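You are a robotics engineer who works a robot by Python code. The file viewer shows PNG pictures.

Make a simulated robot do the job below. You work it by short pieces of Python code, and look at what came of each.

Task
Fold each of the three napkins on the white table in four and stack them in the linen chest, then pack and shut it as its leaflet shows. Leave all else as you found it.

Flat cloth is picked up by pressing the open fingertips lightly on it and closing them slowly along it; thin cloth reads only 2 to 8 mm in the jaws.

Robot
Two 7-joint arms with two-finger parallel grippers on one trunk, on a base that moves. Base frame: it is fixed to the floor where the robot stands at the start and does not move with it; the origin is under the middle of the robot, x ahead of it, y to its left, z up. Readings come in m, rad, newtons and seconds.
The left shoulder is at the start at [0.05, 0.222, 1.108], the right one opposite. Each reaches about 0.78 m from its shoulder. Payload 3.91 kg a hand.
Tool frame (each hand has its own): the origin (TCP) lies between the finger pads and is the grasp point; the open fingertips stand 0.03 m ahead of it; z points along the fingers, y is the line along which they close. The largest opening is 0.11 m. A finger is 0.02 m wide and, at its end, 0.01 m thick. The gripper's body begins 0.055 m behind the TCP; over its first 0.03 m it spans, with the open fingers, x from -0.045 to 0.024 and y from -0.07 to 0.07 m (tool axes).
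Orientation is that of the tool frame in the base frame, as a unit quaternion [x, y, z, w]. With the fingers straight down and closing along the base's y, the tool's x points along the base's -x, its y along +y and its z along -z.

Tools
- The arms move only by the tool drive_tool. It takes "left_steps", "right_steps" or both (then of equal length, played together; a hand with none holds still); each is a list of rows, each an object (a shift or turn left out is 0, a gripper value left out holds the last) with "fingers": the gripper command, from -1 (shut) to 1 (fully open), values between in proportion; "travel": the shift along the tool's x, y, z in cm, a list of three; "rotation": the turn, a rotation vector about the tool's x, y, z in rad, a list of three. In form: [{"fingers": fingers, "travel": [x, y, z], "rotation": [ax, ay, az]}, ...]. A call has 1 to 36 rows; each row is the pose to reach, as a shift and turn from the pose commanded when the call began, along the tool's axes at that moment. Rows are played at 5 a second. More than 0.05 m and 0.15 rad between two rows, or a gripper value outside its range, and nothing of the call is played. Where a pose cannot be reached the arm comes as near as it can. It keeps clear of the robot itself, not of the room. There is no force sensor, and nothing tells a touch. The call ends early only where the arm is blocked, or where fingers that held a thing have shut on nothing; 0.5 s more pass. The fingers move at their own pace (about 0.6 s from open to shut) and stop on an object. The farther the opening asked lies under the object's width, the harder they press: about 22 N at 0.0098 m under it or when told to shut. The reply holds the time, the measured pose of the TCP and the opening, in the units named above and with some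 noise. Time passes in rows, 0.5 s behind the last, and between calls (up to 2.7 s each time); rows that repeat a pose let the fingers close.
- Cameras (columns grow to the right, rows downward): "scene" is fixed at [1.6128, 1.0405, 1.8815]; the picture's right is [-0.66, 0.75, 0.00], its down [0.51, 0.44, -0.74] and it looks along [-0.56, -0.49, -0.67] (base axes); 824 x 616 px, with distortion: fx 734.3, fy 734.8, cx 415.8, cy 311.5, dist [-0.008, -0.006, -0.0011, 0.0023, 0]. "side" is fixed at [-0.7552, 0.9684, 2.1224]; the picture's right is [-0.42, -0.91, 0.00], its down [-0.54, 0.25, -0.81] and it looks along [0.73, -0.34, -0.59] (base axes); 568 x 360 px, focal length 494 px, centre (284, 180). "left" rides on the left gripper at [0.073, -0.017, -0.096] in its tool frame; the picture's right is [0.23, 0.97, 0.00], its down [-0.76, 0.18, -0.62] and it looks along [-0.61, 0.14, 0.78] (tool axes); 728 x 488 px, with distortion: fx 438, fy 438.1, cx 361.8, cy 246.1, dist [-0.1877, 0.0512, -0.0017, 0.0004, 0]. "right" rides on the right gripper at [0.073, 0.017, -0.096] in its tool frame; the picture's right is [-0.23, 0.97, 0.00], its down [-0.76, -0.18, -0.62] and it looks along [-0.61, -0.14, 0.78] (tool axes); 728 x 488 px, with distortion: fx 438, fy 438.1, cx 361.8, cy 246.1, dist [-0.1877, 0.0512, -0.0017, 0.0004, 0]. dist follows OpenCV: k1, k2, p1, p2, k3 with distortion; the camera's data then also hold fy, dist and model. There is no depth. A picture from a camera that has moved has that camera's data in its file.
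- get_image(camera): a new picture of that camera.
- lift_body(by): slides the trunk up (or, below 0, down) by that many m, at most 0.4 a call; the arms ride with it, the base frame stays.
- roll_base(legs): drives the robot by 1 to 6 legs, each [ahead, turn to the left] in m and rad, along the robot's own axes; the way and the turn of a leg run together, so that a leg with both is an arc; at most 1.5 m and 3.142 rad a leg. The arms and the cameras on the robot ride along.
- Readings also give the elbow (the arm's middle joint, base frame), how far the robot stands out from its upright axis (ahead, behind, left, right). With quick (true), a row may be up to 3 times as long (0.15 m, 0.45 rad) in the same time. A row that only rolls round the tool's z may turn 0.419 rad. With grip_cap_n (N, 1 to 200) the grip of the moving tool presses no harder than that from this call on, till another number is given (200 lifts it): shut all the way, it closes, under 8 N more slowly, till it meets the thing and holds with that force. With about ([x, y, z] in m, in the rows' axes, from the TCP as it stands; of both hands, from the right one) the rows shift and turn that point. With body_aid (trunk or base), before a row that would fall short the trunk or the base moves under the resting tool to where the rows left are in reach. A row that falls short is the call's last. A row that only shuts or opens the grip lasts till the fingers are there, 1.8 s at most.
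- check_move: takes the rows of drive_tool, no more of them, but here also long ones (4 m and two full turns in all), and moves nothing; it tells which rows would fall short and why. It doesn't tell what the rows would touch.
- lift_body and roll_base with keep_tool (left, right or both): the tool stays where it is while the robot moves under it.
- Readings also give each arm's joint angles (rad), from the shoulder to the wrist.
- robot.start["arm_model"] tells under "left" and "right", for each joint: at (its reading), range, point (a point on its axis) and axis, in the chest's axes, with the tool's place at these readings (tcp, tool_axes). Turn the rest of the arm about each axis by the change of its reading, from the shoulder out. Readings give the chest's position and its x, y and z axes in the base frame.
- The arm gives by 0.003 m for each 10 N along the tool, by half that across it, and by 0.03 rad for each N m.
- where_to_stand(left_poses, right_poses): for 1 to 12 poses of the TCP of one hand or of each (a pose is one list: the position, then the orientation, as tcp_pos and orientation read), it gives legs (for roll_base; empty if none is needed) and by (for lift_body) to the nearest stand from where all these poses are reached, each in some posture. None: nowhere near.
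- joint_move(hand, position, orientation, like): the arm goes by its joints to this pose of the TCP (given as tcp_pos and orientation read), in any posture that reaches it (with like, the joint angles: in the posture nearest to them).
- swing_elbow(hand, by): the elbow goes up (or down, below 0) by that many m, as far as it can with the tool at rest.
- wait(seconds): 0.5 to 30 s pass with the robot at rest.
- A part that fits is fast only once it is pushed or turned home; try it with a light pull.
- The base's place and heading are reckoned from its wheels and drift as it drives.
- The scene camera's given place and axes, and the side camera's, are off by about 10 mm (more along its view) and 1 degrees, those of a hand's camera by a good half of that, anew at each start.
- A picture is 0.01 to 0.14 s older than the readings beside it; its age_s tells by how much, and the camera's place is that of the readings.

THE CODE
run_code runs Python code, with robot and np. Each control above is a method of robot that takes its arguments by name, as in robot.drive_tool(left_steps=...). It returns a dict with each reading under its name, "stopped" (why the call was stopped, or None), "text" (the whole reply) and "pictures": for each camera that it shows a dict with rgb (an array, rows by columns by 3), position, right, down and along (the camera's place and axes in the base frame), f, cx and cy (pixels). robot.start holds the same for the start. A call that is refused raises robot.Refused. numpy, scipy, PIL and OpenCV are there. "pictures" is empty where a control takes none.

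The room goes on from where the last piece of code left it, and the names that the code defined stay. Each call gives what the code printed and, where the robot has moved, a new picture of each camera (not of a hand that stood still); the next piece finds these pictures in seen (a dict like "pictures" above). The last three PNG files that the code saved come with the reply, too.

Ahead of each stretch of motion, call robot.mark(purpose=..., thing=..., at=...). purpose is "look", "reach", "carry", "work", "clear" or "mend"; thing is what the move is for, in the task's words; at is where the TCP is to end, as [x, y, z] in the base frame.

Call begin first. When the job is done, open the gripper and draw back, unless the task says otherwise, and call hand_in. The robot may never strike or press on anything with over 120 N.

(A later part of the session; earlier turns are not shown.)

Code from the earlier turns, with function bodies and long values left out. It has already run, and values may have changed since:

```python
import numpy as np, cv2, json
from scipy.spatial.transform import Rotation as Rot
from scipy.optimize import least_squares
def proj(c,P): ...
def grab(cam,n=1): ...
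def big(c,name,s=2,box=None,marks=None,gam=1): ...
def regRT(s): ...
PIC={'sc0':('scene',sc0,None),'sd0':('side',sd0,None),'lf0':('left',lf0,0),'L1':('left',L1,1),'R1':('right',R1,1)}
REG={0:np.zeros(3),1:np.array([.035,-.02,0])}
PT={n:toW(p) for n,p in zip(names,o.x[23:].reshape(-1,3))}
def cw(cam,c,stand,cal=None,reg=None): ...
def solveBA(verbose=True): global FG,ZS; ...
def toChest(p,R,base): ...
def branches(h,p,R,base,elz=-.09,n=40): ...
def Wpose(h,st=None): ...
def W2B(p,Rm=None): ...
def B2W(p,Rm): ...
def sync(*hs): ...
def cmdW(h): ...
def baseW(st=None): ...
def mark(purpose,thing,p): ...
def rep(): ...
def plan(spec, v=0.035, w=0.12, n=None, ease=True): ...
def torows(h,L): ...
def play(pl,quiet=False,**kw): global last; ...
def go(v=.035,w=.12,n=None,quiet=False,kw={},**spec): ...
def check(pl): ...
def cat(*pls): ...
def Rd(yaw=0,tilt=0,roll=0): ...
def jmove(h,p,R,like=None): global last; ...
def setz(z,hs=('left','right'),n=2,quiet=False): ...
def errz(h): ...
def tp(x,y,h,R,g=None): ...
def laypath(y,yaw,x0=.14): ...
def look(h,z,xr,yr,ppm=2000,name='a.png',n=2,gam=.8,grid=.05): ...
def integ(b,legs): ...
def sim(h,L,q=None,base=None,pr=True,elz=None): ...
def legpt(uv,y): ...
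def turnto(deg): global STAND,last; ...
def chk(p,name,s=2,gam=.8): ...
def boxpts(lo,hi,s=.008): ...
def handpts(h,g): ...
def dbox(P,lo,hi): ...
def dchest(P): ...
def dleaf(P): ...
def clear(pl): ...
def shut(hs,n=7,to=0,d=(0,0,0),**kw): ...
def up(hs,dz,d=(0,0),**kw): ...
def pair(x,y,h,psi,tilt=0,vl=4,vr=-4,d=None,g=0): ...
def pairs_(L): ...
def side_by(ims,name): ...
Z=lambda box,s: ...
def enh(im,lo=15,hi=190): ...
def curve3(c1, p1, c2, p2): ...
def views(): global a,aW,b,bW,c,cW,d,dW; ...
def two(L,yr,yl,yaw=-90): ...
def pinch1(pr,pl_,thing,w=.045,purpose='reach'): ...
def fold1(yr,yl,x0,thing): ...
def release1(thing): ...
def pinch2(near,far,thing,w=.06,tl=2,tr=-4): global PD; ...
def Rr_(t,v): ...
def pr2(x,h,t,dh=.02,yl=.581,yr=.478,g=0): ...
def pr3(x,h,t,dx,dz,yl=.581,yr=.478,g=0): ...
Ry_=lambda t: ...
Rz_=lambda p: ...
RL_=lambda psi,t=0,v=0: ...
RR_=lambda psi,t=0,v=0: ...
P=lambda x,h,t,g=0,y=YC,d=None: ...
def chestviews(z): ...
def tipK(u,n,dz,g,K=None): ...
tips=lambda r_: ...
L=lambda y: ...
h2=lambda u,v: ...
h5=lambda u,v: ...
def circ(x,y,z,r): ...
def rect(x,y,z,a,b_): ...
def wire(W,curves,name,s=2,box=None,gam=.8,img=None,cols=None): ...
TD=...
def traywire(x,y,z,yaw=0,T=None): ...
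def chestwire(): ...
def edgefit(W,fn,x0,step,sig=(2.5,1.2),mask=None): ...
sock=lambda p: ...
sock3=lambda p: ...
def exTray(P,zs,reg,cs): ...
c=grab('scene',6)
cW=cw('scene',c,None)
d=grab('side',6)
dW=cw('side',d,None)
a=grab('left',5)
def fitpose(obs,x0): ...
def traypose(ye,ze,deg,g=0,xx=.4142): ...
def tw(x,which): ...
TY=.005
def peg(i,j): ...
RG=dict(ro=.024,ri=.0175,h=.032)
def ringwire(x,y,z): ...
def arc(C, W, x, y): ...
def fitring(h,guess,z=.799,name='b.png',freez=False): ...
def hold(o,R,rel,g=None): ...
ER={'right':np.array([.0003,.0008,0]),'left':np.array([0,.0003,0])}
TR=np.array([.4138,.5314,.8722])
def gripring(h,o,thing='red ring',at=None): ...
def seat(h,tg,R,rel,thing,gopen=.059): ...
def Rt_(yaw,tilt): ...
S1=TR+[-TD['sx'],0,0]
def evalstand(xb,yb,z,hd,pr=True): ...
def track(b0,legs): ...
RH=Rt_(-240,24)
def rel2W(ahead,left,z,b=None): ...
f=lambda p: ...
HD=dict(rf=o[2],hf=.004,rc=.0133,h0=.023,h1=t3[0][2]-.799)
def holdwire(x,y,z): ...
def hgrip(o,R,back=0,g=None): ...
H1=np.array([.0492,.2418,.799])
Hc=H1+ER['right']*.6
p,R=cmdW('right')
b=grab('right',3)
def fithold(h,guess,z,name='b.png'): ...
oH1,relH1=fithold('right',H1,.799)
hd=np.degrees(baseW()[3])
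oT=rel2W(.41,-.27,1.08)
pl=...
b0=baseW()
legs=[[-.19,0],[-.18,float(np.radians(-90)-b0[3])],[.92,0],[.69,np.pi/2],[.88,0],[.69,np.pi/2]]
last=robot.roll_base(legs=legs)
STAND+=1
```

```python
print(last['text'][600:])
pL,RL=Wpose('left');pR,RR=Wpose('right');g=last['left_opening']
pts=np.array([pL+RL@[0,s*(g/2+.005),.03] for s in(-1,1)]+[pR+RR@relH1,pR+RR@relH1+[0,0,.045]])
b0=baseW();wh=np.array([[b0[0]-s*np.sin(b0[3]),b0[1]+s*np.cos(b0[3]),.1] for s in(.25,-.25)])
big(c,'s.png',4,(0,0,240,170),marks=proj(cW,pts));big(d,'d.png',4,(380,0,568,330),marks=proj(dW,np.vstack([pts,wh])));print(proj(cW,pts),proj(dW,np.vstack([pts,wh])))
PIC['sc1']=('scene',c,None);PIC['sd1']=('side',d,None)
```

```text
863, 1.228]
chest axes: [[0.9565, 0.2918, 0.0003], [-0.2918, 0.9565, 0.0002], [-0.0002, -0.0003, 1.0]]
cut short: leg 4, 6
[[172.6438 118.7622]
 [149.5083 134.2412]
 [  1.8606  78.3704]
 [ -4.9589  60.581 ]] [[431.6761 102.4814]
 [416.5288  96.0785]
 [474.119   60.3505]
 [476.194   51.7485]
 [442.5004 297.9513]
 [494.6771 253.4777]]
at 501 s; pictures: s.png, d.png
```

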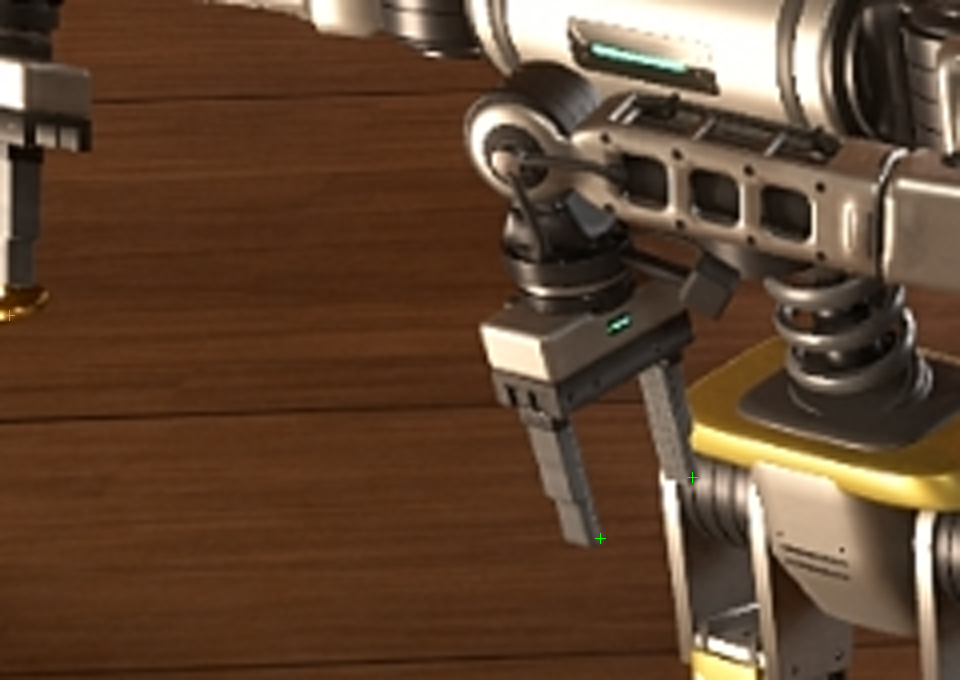

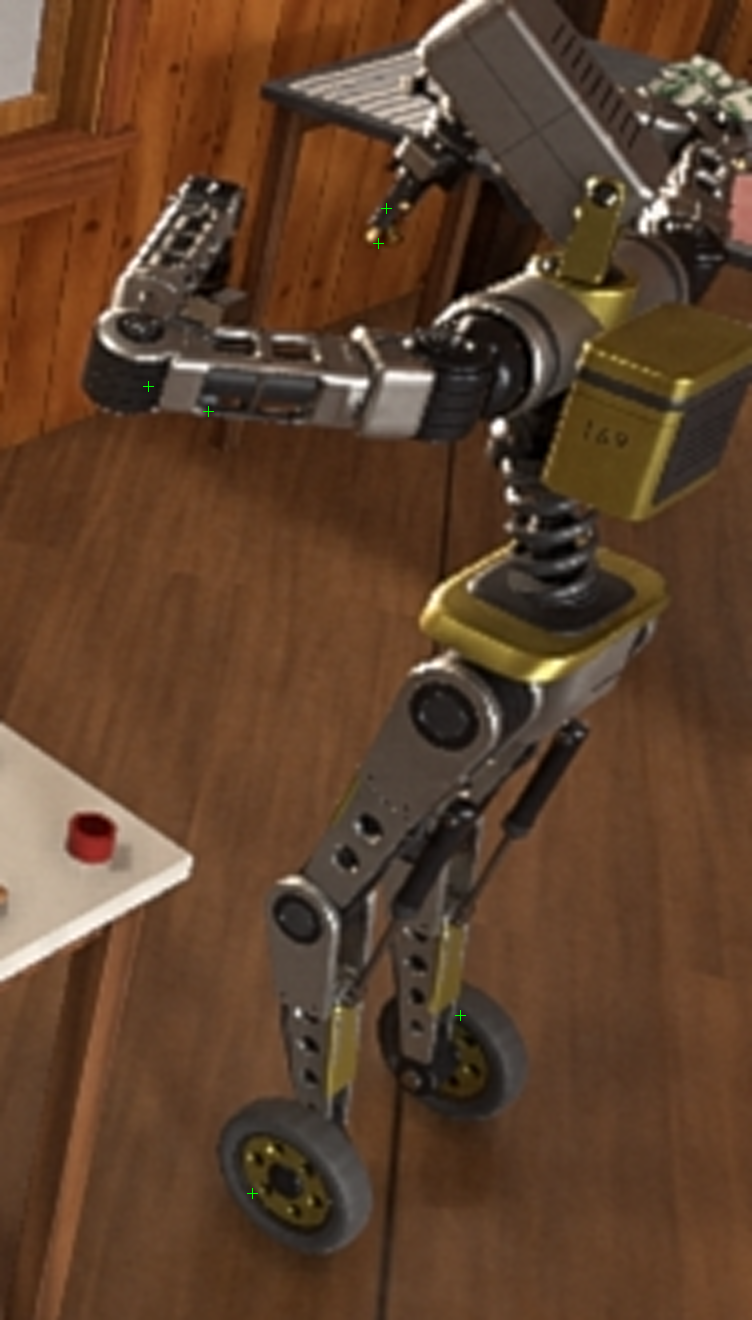

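```python
h4=lambda u,v,o=(0,0):(o[0]+(u+.5)/4-.5,o[1]+(v+.5)/4-.5)
Rr,t=regRT(REG[STAND]);ptsB=(pts-t)@Rr
def rs(s):
    R_,t_=regRT(s);Pw=ptsB@R_.T+t_
    return np.r_[(proj(cW,Pw[:3])-np.array([h4(683,482),h4(583,543),h4(10,304)])).ravel(),proj(dW,Pw[2:3])[0]-h4(381,237,(380,0)),(s[2]-REG[STAND][2])/.02]
o=least_squares(rs,REG[STAND]);print(o.x,o.fun.round(1));REG[STAND]=o.x;b0=baseW();print(b0)
an=float(np.pi-b0[3])
o=least_squares(lambda x:track(b0,[[x[0],0],[x[1],an],[.07,0]])[-1,:2]-[.985,.53],[.2,.4]);print(o.x)
legs=[[float(o.x[0]),0],[float(o.x[1]),an],[.07,0]];print(track(b0,legs)[19::20].round(3))
```

```text
[ 0.0458  0.006  -0.0377] [-0.5 -0.4  0.5 -0.3 -0.1  1.7  0.6  1.5 -1.3]
[1.3145 0.0183 1.228  1.6368]
[0.2871 0.3628]
[[1.296 0.305 1.637]
 [1.055 0.53  3.142]
 [0.985 0.53  3.142]]
at 501 s; pictures: none, as the robot has not moved
```

```python
legs=[[float(o.x[0]),0],[float(o.x[1]),an],[.09,0]]
last=robot.roll_base(legs=legs);REG[STAND+1]=REG[STAND].copy();STAND+=1;sync();rep()
views();PIC['L17']=('left',a,STAND);PIC['R17']=('right',b,STAND)
for k in('r1','r2','r3','purNL','purFR','purNR','tealNR','sA','sB','sC','tFL','tFR'): pass
chk('L17','a.png');chk('R17','b.png')
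```

```text
left p [0.5841 0.3827 1.107 ] err mm [0. 0. 0.] rot [0. 0. 0.] open 0.0733 q [ 1.62  0.88 -1.38  2.08  1.71 -1.75 -0.34] el [0.7  0.12 1.24]
right p [0.5585 0.8317 1.1769] err mm [0. 0. 0.] rot [0. 0. 0.] open 0.0263 q [ 1.82  1.21 -1.38  2.18 -1.6   1.63  0.96] el [0.8  1.05 1.26]
base [0.9579 0.5555 1.228  3.1198] stopped None {'cut short': 'leg 2'}
L17 {'trayFL': (1351, 641), 'trayFR': (1105, 606), 'trayNR': (1344, 226), 'chNL': (1454, 340), 'chNR': (852, 175), 'chFR': (677, 744), 'purNL': (1270, 709), 'r6': (382, 402), 'chFLb': (1042, 620), 'chNLb': (1283, 213), 'flBR': (835, 109), 'ldR': (842, 134), 'purNR': (884, 667), 'chFRb': (676, 565), 'sA': (1132, 696), 'sB': (1126, 688), 'sC': (942, 669), 'hf': (1418, 473), 'hn': (1354, 549), 's1': (1439, 503), 's2': (1277, 466)}
R17 {'chFR': (424, 371), 'r5': (165, 715), 'r6': (426, 673), 'chNLb': (12, 87), 'flBR': (119, 438), 'ldR': (57, 463), 'purNR': (561, 39), 'chFRb': (525, 351)}
at 508 s; pictures: scene, right, left, side, a.png, b.png
```

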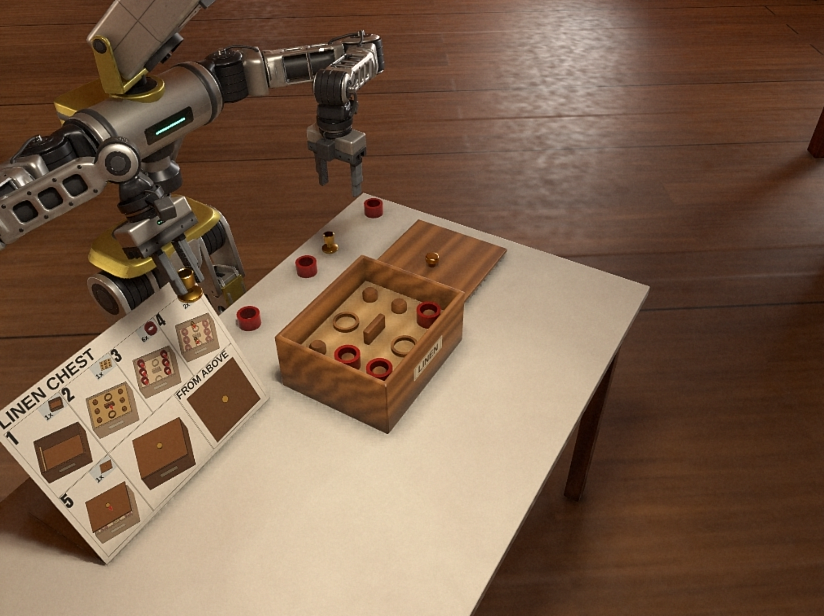

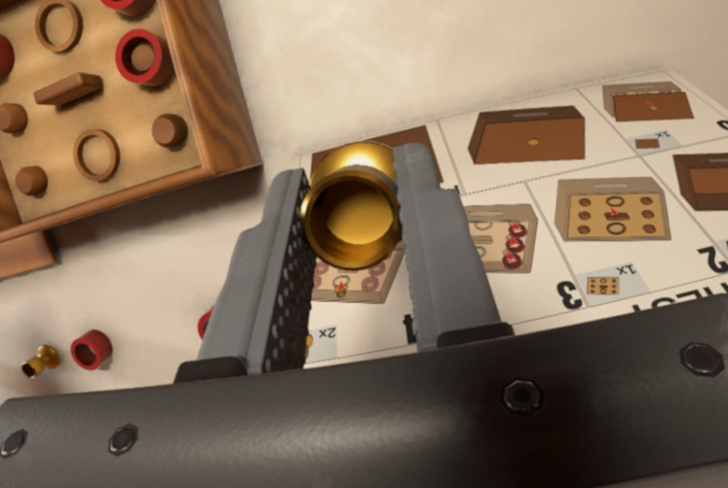

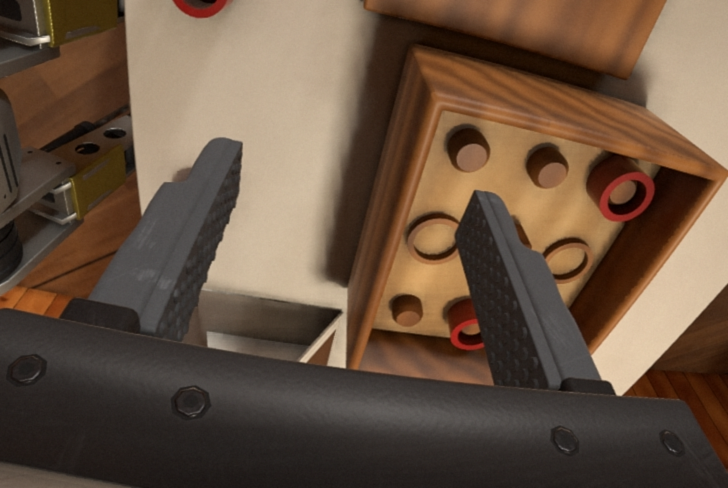

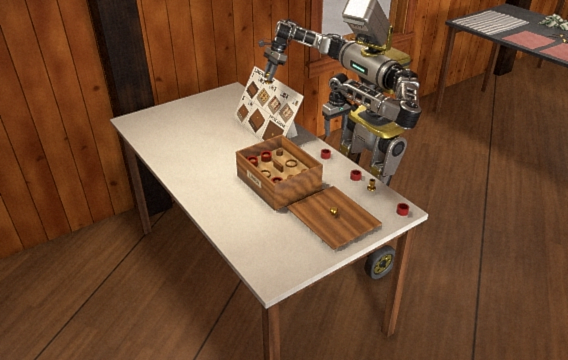

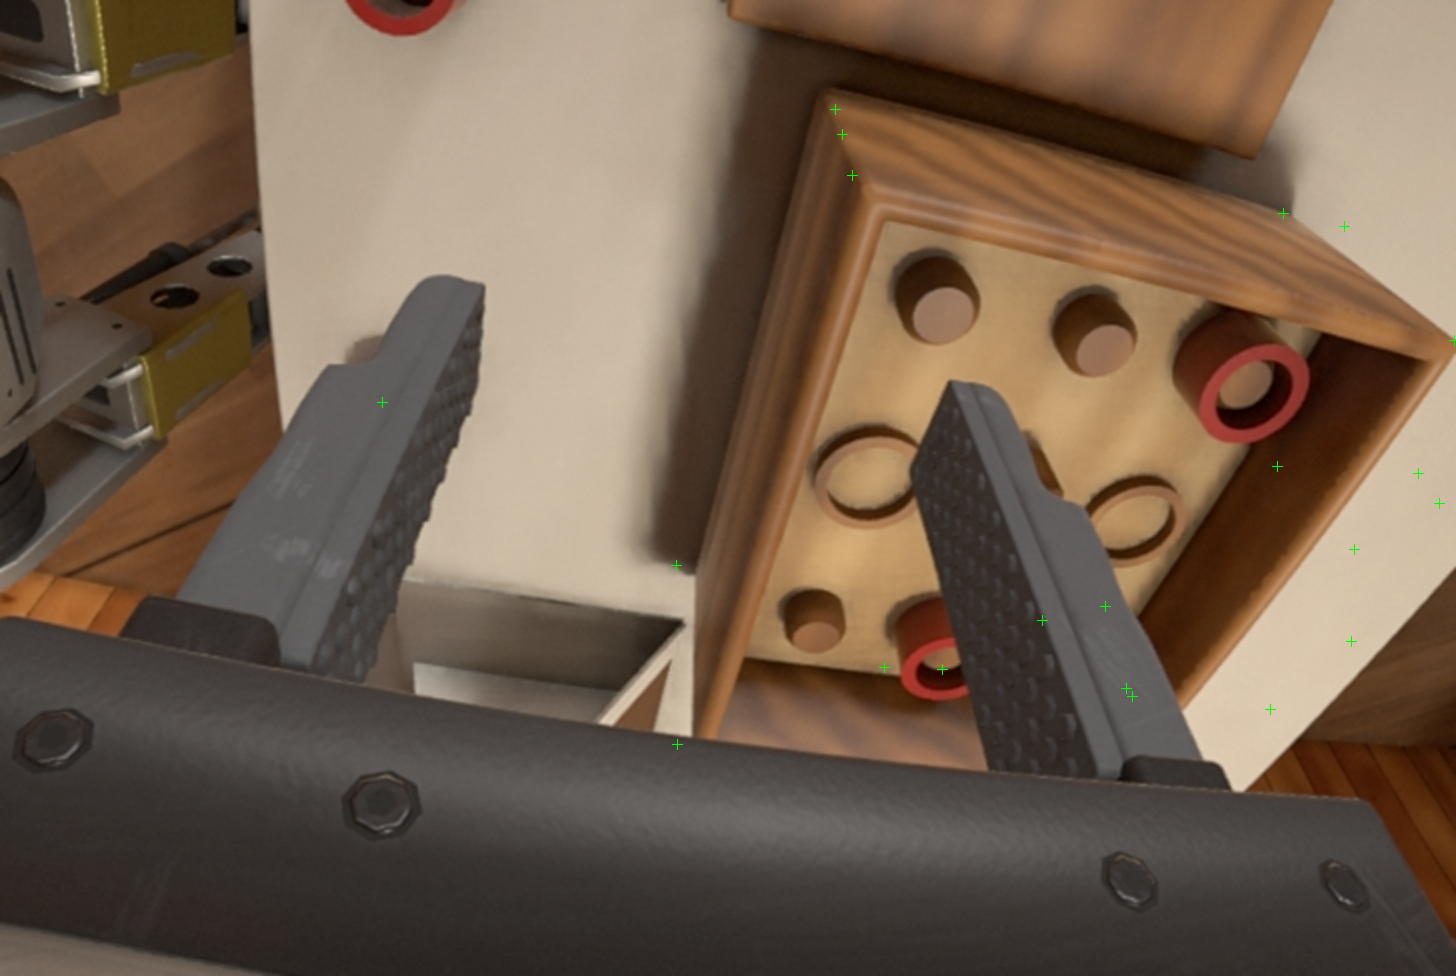

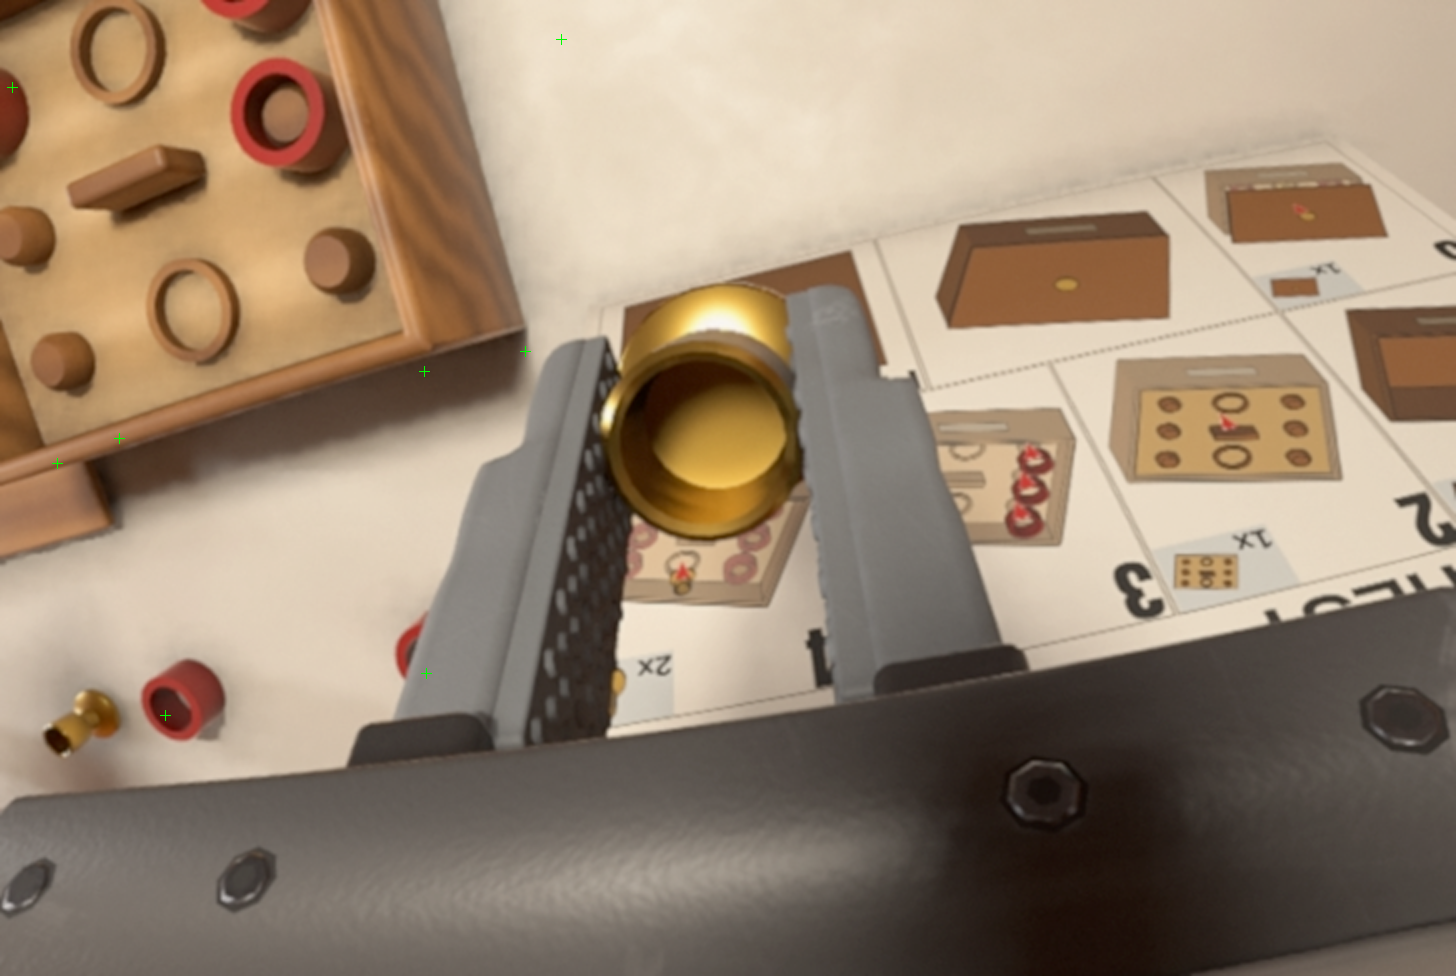

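```python
S1=TR+Rot.from_euler('z',TY).apply([-TD['sx'],0,0]);S2=TR+Rot.from_euler('z',TY).apply([TD['sx'],0,0])
ph=np.array([0,0,TD['ph']]);sh=np.array([0,0,TD['sh']]);rh=np.array([0,0,RG['h']])
ob=[('L17',peg(1,-1)+ph,(943,315)),('L17',peg(0,-1)+ph,(1104,349)),('L17',peg(1,1)+ph,(816,637)),('L17',S2+sh,(870,482)),('L17',peg(-1,-1)+rh,(1254,393)),
('R17',peg(1,1)+ph,(330,262)),('R17',peg(1,-1)+ph,(52,364)),('R17',S2+sh,(190,311)),('R17',S1+sh,(112,47)),('R17',peg(0,1)+rh,(277,111)),('R17',PT['r5'],(168,705))]
def rs(s):
    rg=dict(REG);rg[STAND]=s;Ws={k:cw(*PIC[k],None,rg) for k in('L17','R17')}
    return np.concatenate([proj(Ws[k],p[None])[0]-h2(*uv) for k,p,uv in ob])
o=least_squares(rs,REG[STAND],x_scale=.01);print(o.x,o.fun.round(1));REG[STAND]=o.x;print(baseW(),np.degrees(baseW()[3]))
aW=cw(*PIC['L17']);bW=cw(*PIC['R17'])
cv=traywire(*TR,TY)+sum([ringwire(*peg(i,j))[:2] for i,j in((0,1),(-1,1),(-1,-1))],[])+chestwire()[:1]
wire(aW,cv,'a.png',3,(330,0,728,380));wire(bW,cv,'b.png',3,(0,0,300,390))
b0=baseW();evalstand(b0[0],b0[1],b0[2],np.degrees(b0[3]))
```

```text
[ 0.0546  0.0035 -0.0484] [ 0.8 -0.6  0.5  0.1  0.   0.5  0.   1.   0.3  0.3 -0.4 -0.7 -1.6 -0.3  0.1  0.7  0.9  0.4  0.5  0.9  1.2  1.3]
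[0.9651 0.5454 1.228  3.1091] 178.13997573314063
0.965115664485449 0.5453620833855222 1.228 178.13997573314063 
   r4:q2 1.70 q4 1.91 q7 -1.2 | r5:q2 0.96 q4 2.29 q7 -0.0 | r6:q2 0.17 q4 1.90 q7 0.3 | r6up:q2 0.18 q4 2.06 q7 0.4 | r5up:q2 0.96 q4 2.40 q7 -0.1 | H2:q2 1.40 q4 2.36 q7 -0.4 | H2up:q2 1.36 q4 2.45 q7 -0.4 | D:q2 0.51 q4 1.51 q7 -1.3 | E:q2 0.35 q4 1.09 q7 -0.8 | F:q2 -0.08 q4 0.99 q7 0.3 | S2:q2 0.25 q4 1.35 q7 0.4 | knob:q2 0.88 q4 1.26 q7 -1.1 | lid:q2 0.11 q4 0.96 q7 -0.7 | S1:q2 -0.10 q4 0.79 q7 1.0 | S1up:q2 -0.05 q4 0.90 q7 1.0 | S2:q2 0.06 q4 1.18 q7 1.1
at 508 s; pictures: a.png, b.png
```

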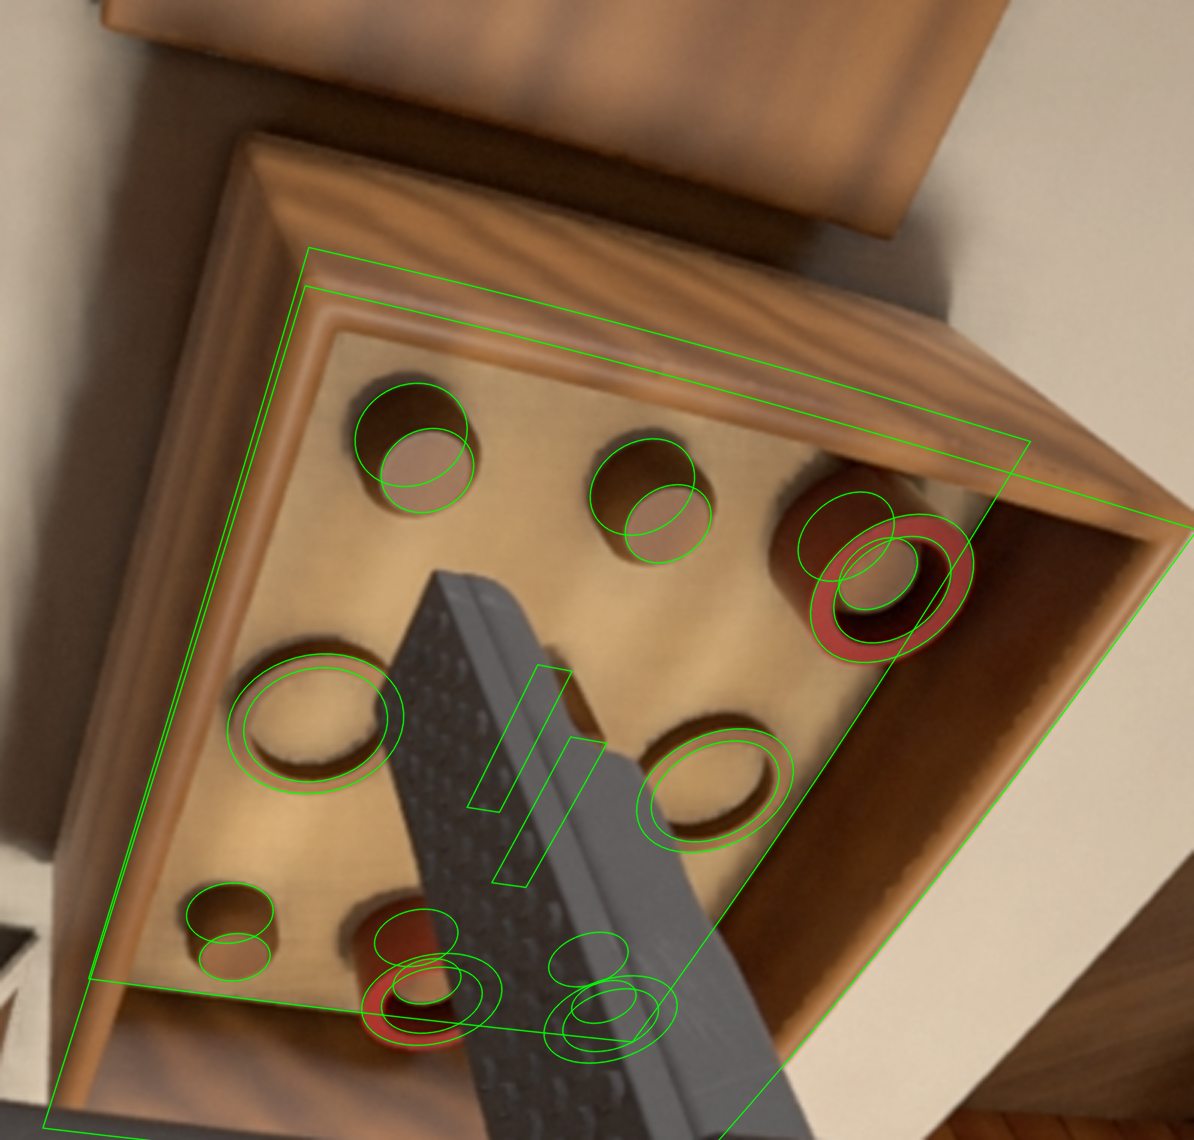

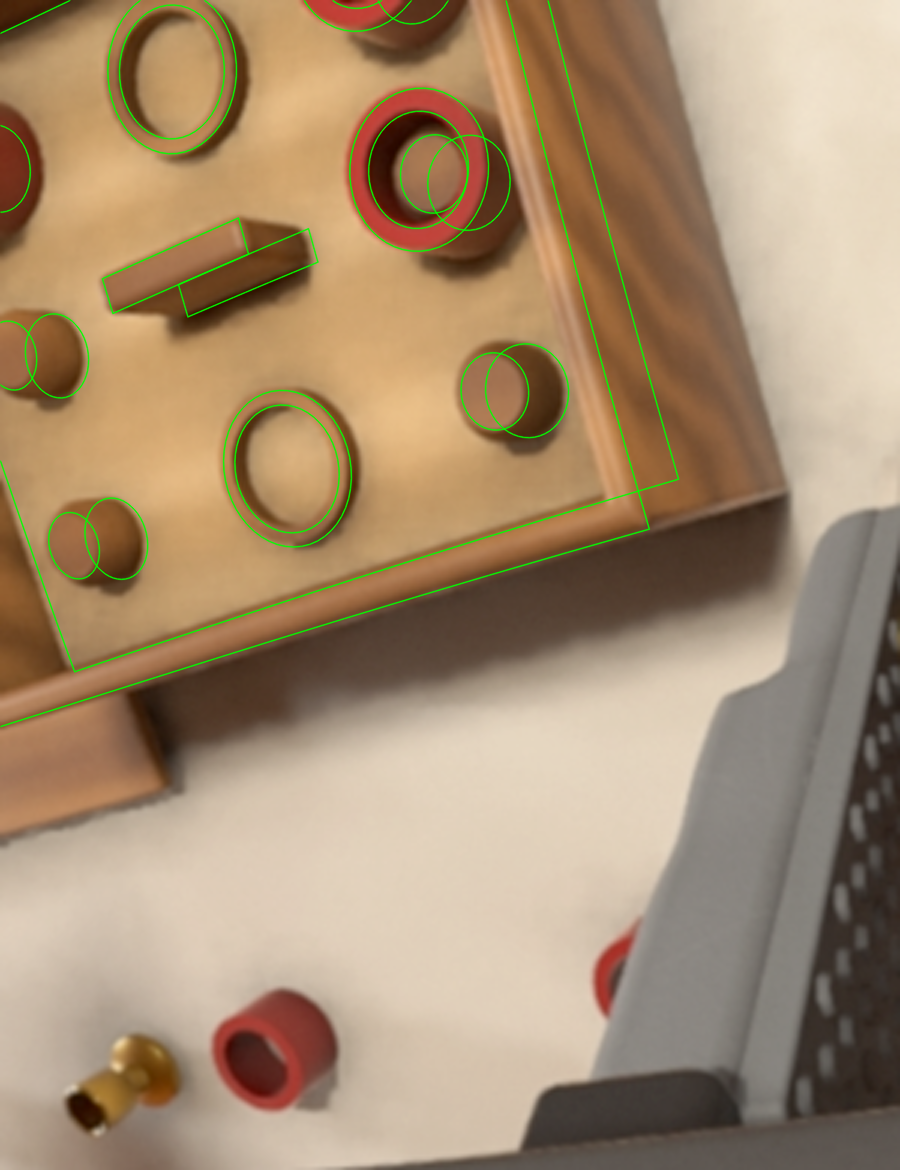

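```python
r=PT['r5'];R0=Rd(90)
pl=plan(dict(left=[tp(.66,.368,.15,Rd(89),.072),tp(r[0]-.006,r[1],.075,R0,.072),tp(r[0],r[1],.04,R0,.072),tp(r[0],r[1],.009,R0,.072)]),v=[.04,.036,.024,.015]);check(pl);clear(pl)
mark('reach','red ring',pl['left'][-1][0]);play(pl)
o,rel=fitring('left',r)
```

```text
11 every row is in reach
{'hh': (0.3316, 0), 'ch': (0.072, 3), 'leaf': (0.2967, 0), 'zmin': (0.809, 10)}
left p [0.7185 0.3643 0.8393] err mm [0.7 0.4 0.3] rot [-0.002  0.    -0.004] open 0.0733 q [ 0.99  0.98 -1.82  2.29  0.81 -1.29 -0.07] el [0.75 0.09 1.12]
right p [0.5689 0.8258 1.1772] err mm [ 0.2 -0.   0.3] rot [0. 0. 0.] open 0.0263 q [ 1.82  1.21 -1.38  2.18 -1.6   1.63  0.96] el [0.81 1.04 1.26]
base [0.9653 0.5454 1.2287 3.1091] stopped None {"left joints allow a turn about the tool's z of": [3.316, -4.363]}
ring [0.7192 0.364  0.799 ] score 1.22 in tool [ 0.0002 -0.0007  0.0403]
at 511 s; pictures: scene, left, side, b.png
```

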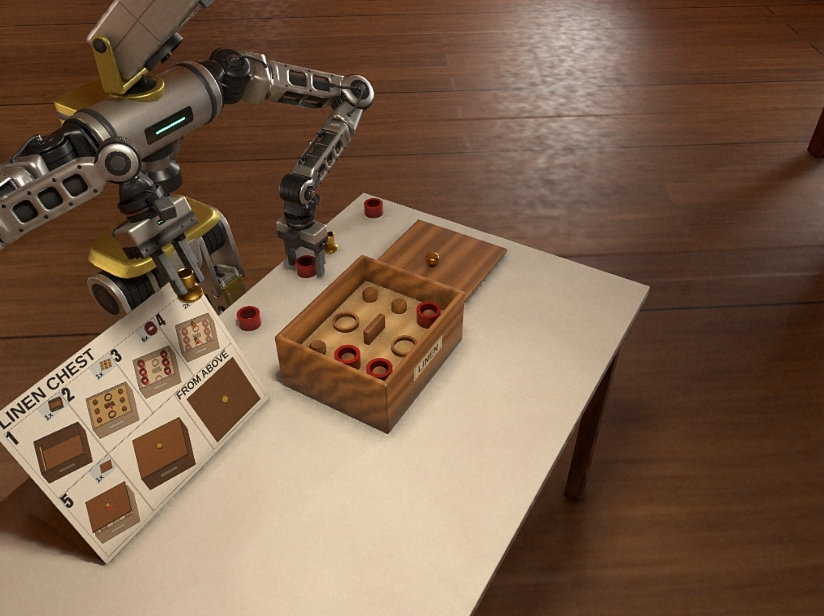

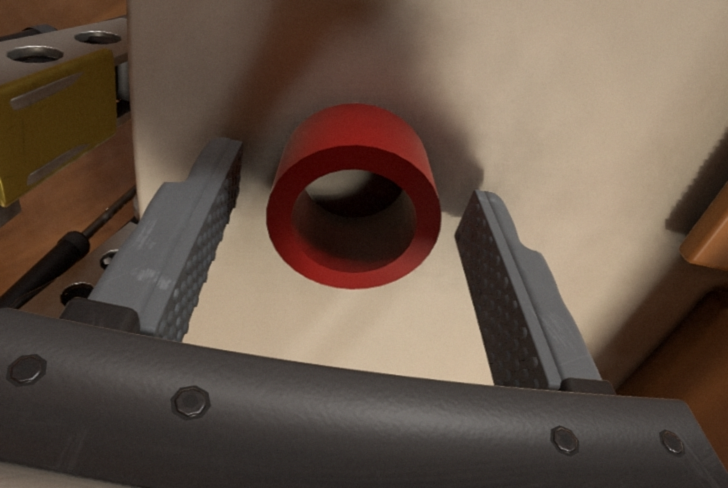

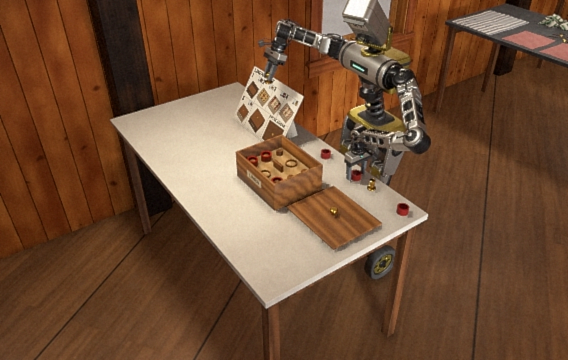

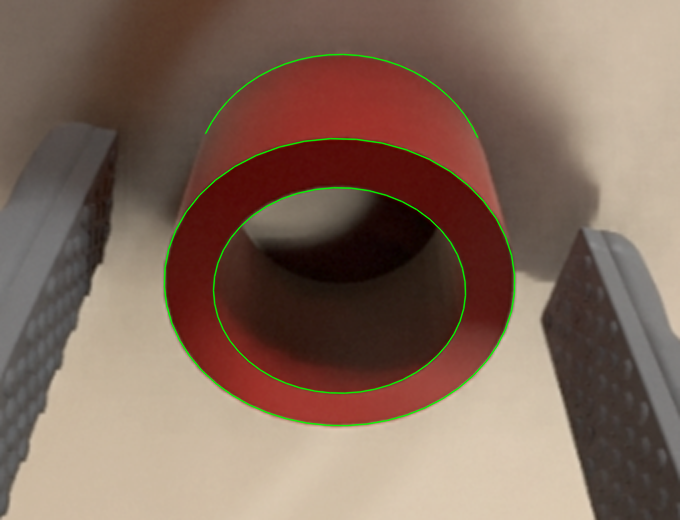

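```python
def gripring(h,o,thing='red ring',at=None):
    p,R=cmdW(h);pm,_=Wpose(h);d=np.r_[(o[:2]-(pm+R[:,2]*((pm[2]-.815)/-R[2,2]))[:2]),0]
    mark('carry',thing,at)
    rows=[(p+d,R,.043)] if np.linalg.norm(d)<.0012 else [(p+d*.7,R,.068),(p+d,R,.06),(p+d,R,.043)]
    play({h:rows},quiet=True);print('open',last[h+'_opening'])
    return fitring(h,o)
o,rel=gripring('left',o,at=peg(0,-1)+[0,0,.04])
ER['left']=np.array([0,0,0.]);tg=peg(0,-1)+ER['left'];R=Rd(90)
pl=plan(dict(left=[hold([o[0]-.006,o[1]+.001,.845],R,rel),hold([.64,.39,.94],R,rel),hold([.535,.425,.966],R,rel),hold(tg+[.015,0,.078],R,rel),hold(tg+[0,0,.05],R,rel),hold(tg+[0,0,.027],R,rel)]),v=[.022,.04,.04,.034,.018,.012]);check(pl);clear(pl)
print(min((p_+R_@rel)[2] for p_,R_,g_ in pl['left'] if .485<(p_+R_@rel)[0]<.59))
play(pl)
views();p,Rm=Wpose('left');o2=p+Rm@rel;print(o2-peg(0,-1));PIC['L18']=('left',a,STAND)
wire(aW,ringwire(*o2)+traywire(*TR,TY),'b.png',2)
```

```text
open 0.0492
ring [0.7186 0.3633 0.799 ] score 1.11 in tool [-0.      0.0001  0.0401]
16 every row is in reach
{'hh': (0.2837, 8), 'ch': (0.0338, 15), 'leaf': (0.2356, 13), 'zmin': (0.8184, 0)}
0.9644975647121969
left p [0.4144 0.4376 0.9399] err mm [0.1 0.7 0.6] rot [-0.002  0.    -0.002] open 0.0492 q [ 1.36  0.36 -1.54  1.13  1.41 -1.44 -0.77] el [0.63 0.25 1.17]
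right p [0.5689 0.8258 1.177 ] err mm [ 0.2 -0.   0.1] rot [0. 0. 0.] open 0.0263 q [ 1.82  1.21 -1.38  2.18 -1.6   1.63  0.96] el [0.81 1.04 1.26]
base [0.9653 0.5454 1.2283 3.1091] stopped None {"left joints allow a turn about the tool's z of": [2.094, -3.84]}
[0.0001 0.0007 0.0276]
at 515 s; pictures: scene, left, side, b.png
```

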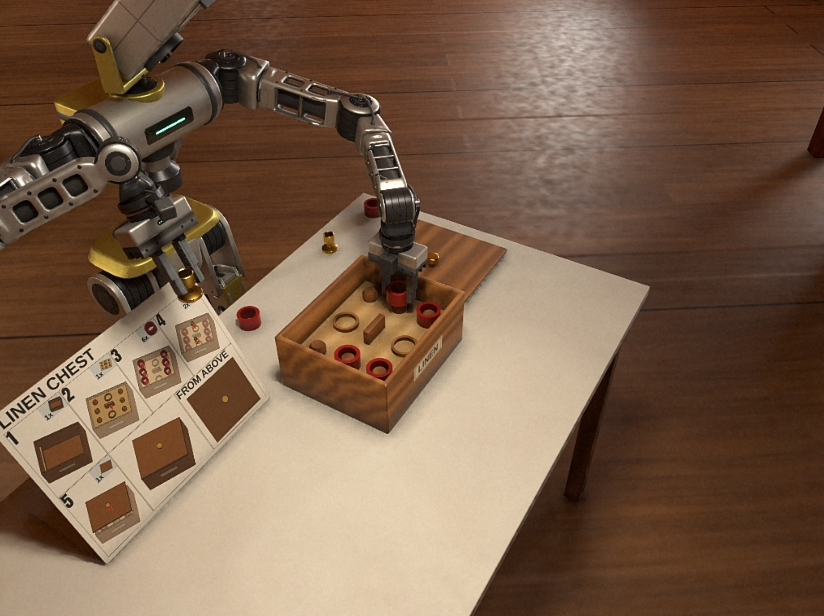

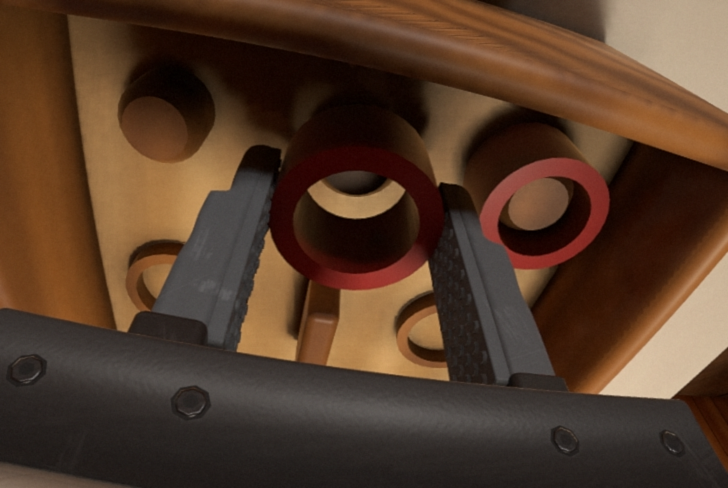

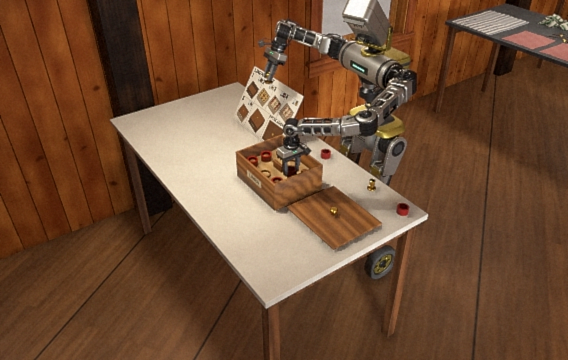

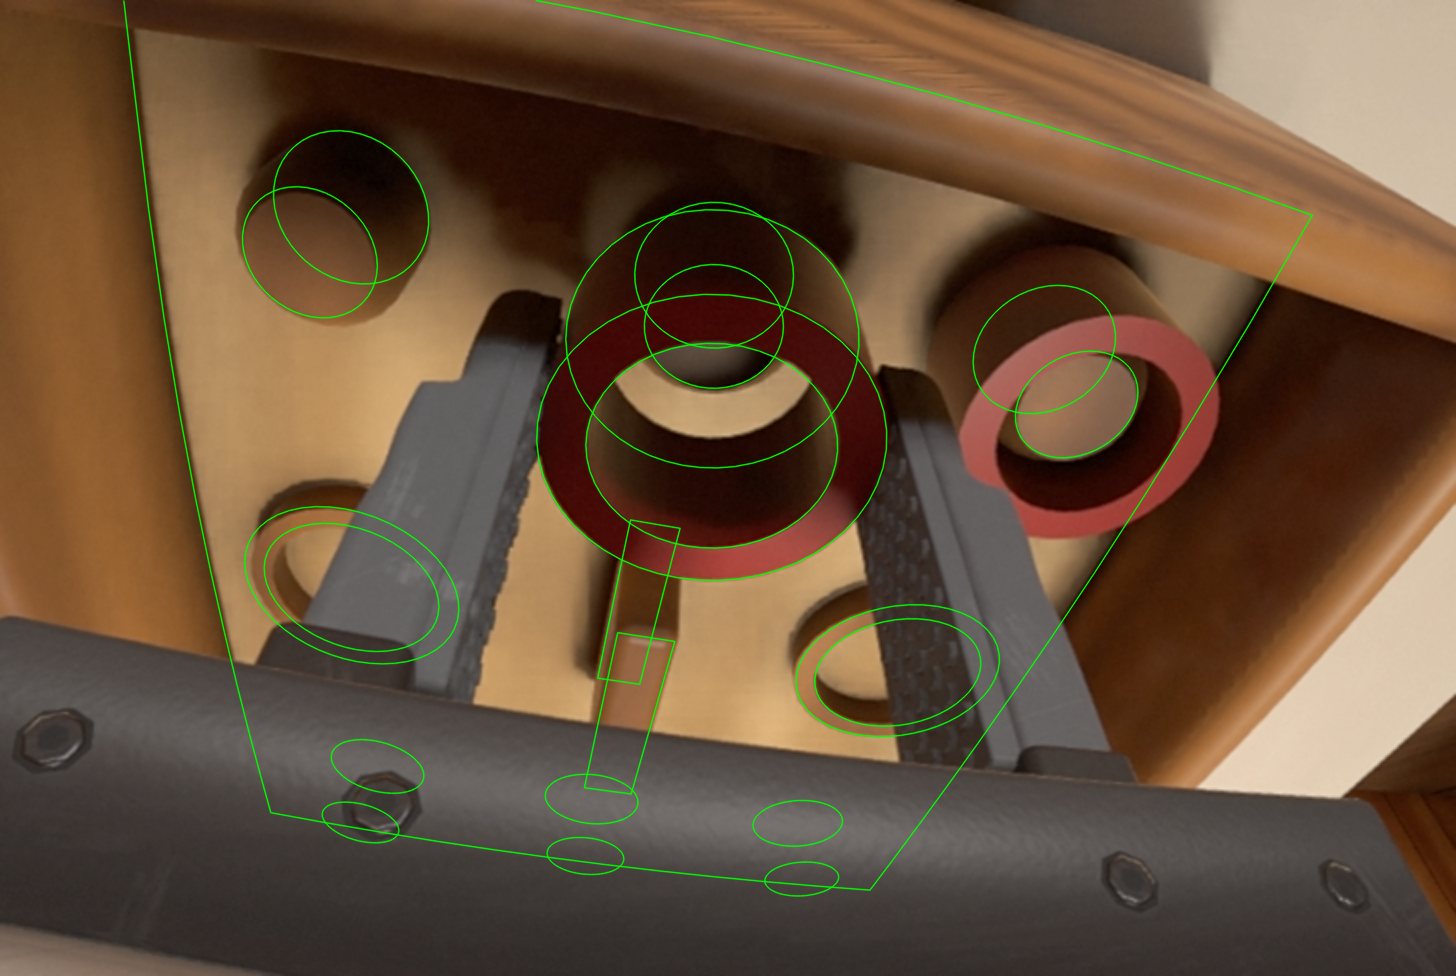

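```python
ER['left']=np.array([0,-.0004,0.]);seat('left',peg(0,-1)+ER['left'],R,rel,'red ring',gopen=.057)
r=PT['r6']+[.001,0,0];p,R=cmdW('left');R0=Rd(100)
pl=plan(dict(left=[tp(p[0]+.004,p[1]+.003,.155,Rd(90),.06),tp(.54,.49,.175,Rd(94),.066),tp(.655,.55,.135,Rd(99),.072),tp(r[0]-.006,r[1]-.002,.075,R0,.072),tp(r[0],r[1],.04,R0,.072),tp(r[0],r[1],.009,R0,.072)]),v=[.025,.042,.042,.036,.024,.015]);check(pl);clear(pl)
mark('reach','red ring',pl['left'][-1][0]);play(pl)
o,rel=fitring('left',r)
```

```text
seat err mm [0.3 0.  0.3] bottom [0.4146 0.4365 0.8728] open 0.0492
16 every row is in reach
{'hh': (0.154, 9), 'ch': (0.0331, 6), 'leaf': (0.0882, 13), 'zmin': (0.809, 15)}
left p [0.717  0.5756 0.839 ] err mm [ 0.5  0.3 -0. ] rot [-0.    -0.006  0.002] open 0.0703 q [ 1.1   0.17 -1.86  1.9   1.   -1.4   0.48] el [0.65 0.3  1.09]
right p [0.5689 0.8257 1.1772] err mm [ 0.2 -0.1  0.3] rot [0. 0. 0.] open 0.0263 q [ 1.82  1.21 -1.38  2.18 -1.6   1.63  0.96] el [0.81 1.04 1.26]
base [0.9653 0.5454 1.2276 3.1091] stopped None {"left joints allow a turn about the tool's z of": [3.84, -3.142]}
ring [0.7163 0.5756 0.799 ] score 1.19 in tool [-0.0002  0.0009  0.04  ]
at 522 s; pictures: scene, left, side, c.png, b.png
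```

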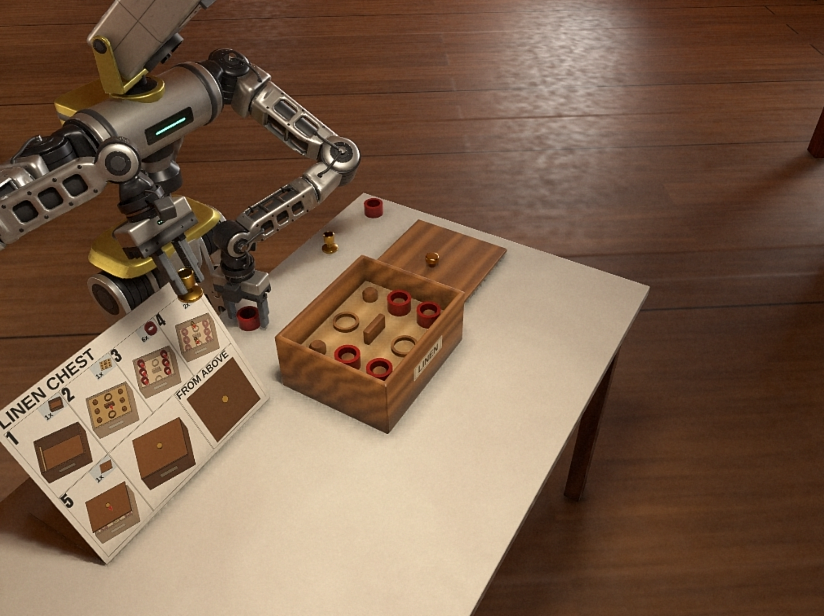

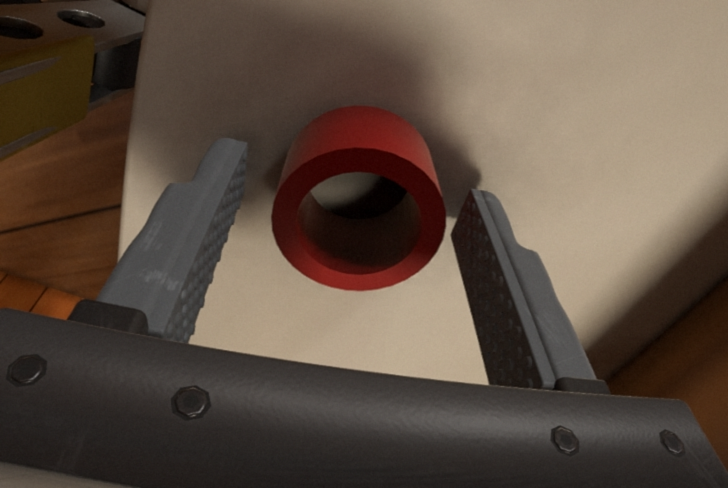

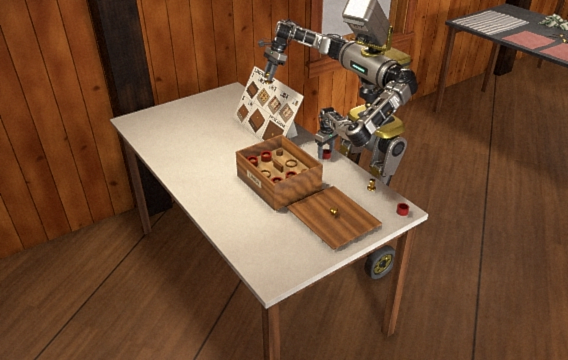

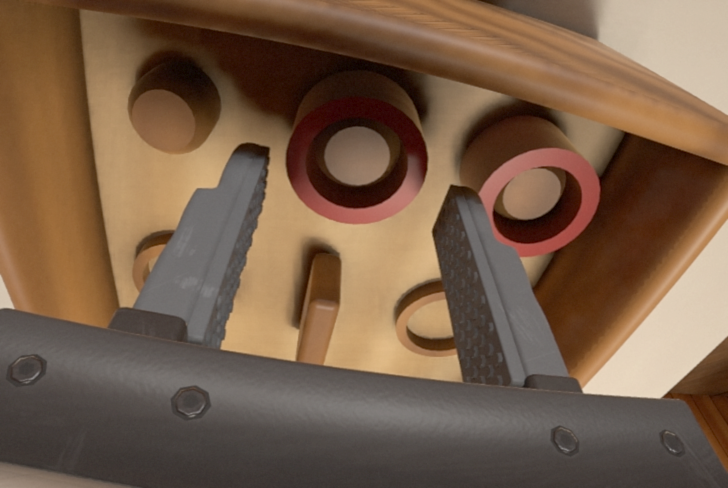

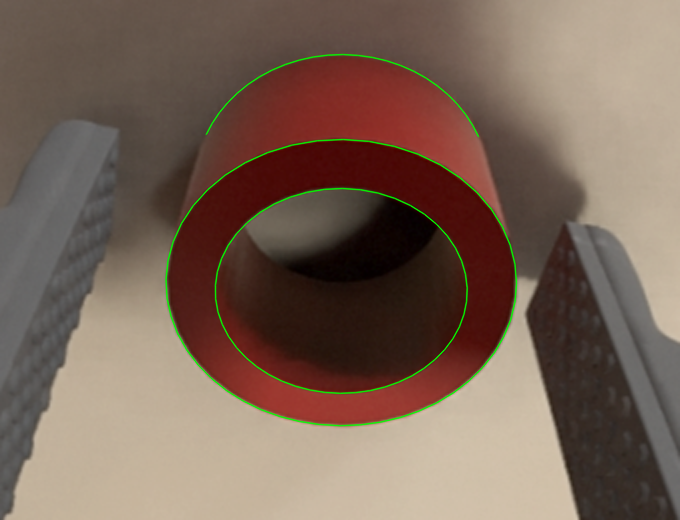

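```python
o,rel=gripring('left',o,at=peg(1,1)+[0,0,.04])
tg=peg(1,1)+ER['left'];R=Rd(135)
pl=plan(dict(left=[hold([o[0]-.005,o[1],.845],R0,rel),hold([.655,.585,.935],Rd(110),rel),hold([.565,.61,.966],Rd(126),rel),hold(tg+[.009,-.001,.082],R,rel),hold(tg+[0,0,.05],R,rel),hold(tg+[0,0,.027],R,rel)]),v=[.022,.04,.04,.032,.018,.012]);check(pl);clear(pl)
print(min((p_+R_@rel)[2] for p_,R_,g_ in pl['left'] if .503<(p_+R_@rel)[0]<.59))
play(pl)
views();p,Rm=Wpose('left');o2=p+Rm@rel;print(o2-peg(1,1))
wire(aW,ringwire(*o2)+traywire(*TR,TY),'b.png',2)
```

```text
open 0.0485
ring [0.7162 0.5755 0.799 ] score 1.12 in tool [-0.0001  0.0001  0.0399]
15 every row is in reach
{'hh': (0.0944, 8), 'ch': (0.0179, 14), 'leaf': (0.0478, 6), 'zmin': (0.8175, 0)}
0.9639747146037684
STOPPED clock: 523.9
left_tcp_pos: [0.9707, 0.0565, 0.9323]
left_orientation: [-0.246, 0.969, -0.001, 0.002]
left_opening: 0.0429
left_joint angles: [1.239, 0.192, -1.66, 2.0, 1.213, -1.567, 0.541]
left_elbow: [0.681, 0.051, 1.129]
right_tcp_pos: [1.1819, 0.2339, 1.1771]
right_orientation: [0.616, 0.76, 0.131, -0.162]
right_opening: 0.0263
right_joint angles: [1.817, 1.206, -1.377, 2.178, -1.602, 1.632, 0.963]
right_elbow: [1.451, 0.05, 1.262]
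left joints allow a turn about the tool's z of: [3.665, -2.618]
trunk travel left (down, up): [-0.47, 0.013]
robot x, y, heading: [1.0066, -0.2179, 1.777]
stands out: [0.45, 0.29, 0.32, 0.56]
chest position: [1.0032, -0.2176, 1.2275]
chest axes: [[-0.2065, 0.9784, -0.0001], [-0.9784, -0.2065, 0.0001], [0.0001, 0.0002, 1.0]]
stopped in row 5 (left hand): the held thing left the tool; the commanded pose is now the measured one
left p [0.6912 0.5787 0.9323] err mm [0. 0. 0.] rot [0. 0. 0.] open 0.0429 q [ 1.24  0.19 -1.66  2.    1.21 -1.57  0.54] el [0.63 0.3  1.13]
right p [0.5688 0.8258 1.1771] err mm [ 0.1 -0.   0.2] rot [0. 0. 0.] open 0.0263 q [ 1.82  1.21 -1.38  2.18 -1.6   1.63  0.96] el [0.81 1.04 1.26]
base [0.9652 0.5454 1.2275 3.1091] stopped stopped in row 5 (left hand): the held thing left the tool; the commanded pose is now the measured one {"left joints allow a turn about the tool's z of": [3.665, -2.618], 'stopped in row 5 (left hand)': 'the held thing left the tool; the commanded pose is now the measured one'}
Traceback (most recent call last):
  File "code220", line 5, in <module>
    play(pl)
    ~~~~^^^^
  File "code13", line 63, in play
    print('STOPPED',last['text']);sync(*pl);rep();raise RuntimeError('stopped')
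                                                  ^^^^^^^^^^^^^^^^^^^^^^^^^^^^^
RuntimeError: stopped
at 524 s; pictures: scene, left, side, b.png
```

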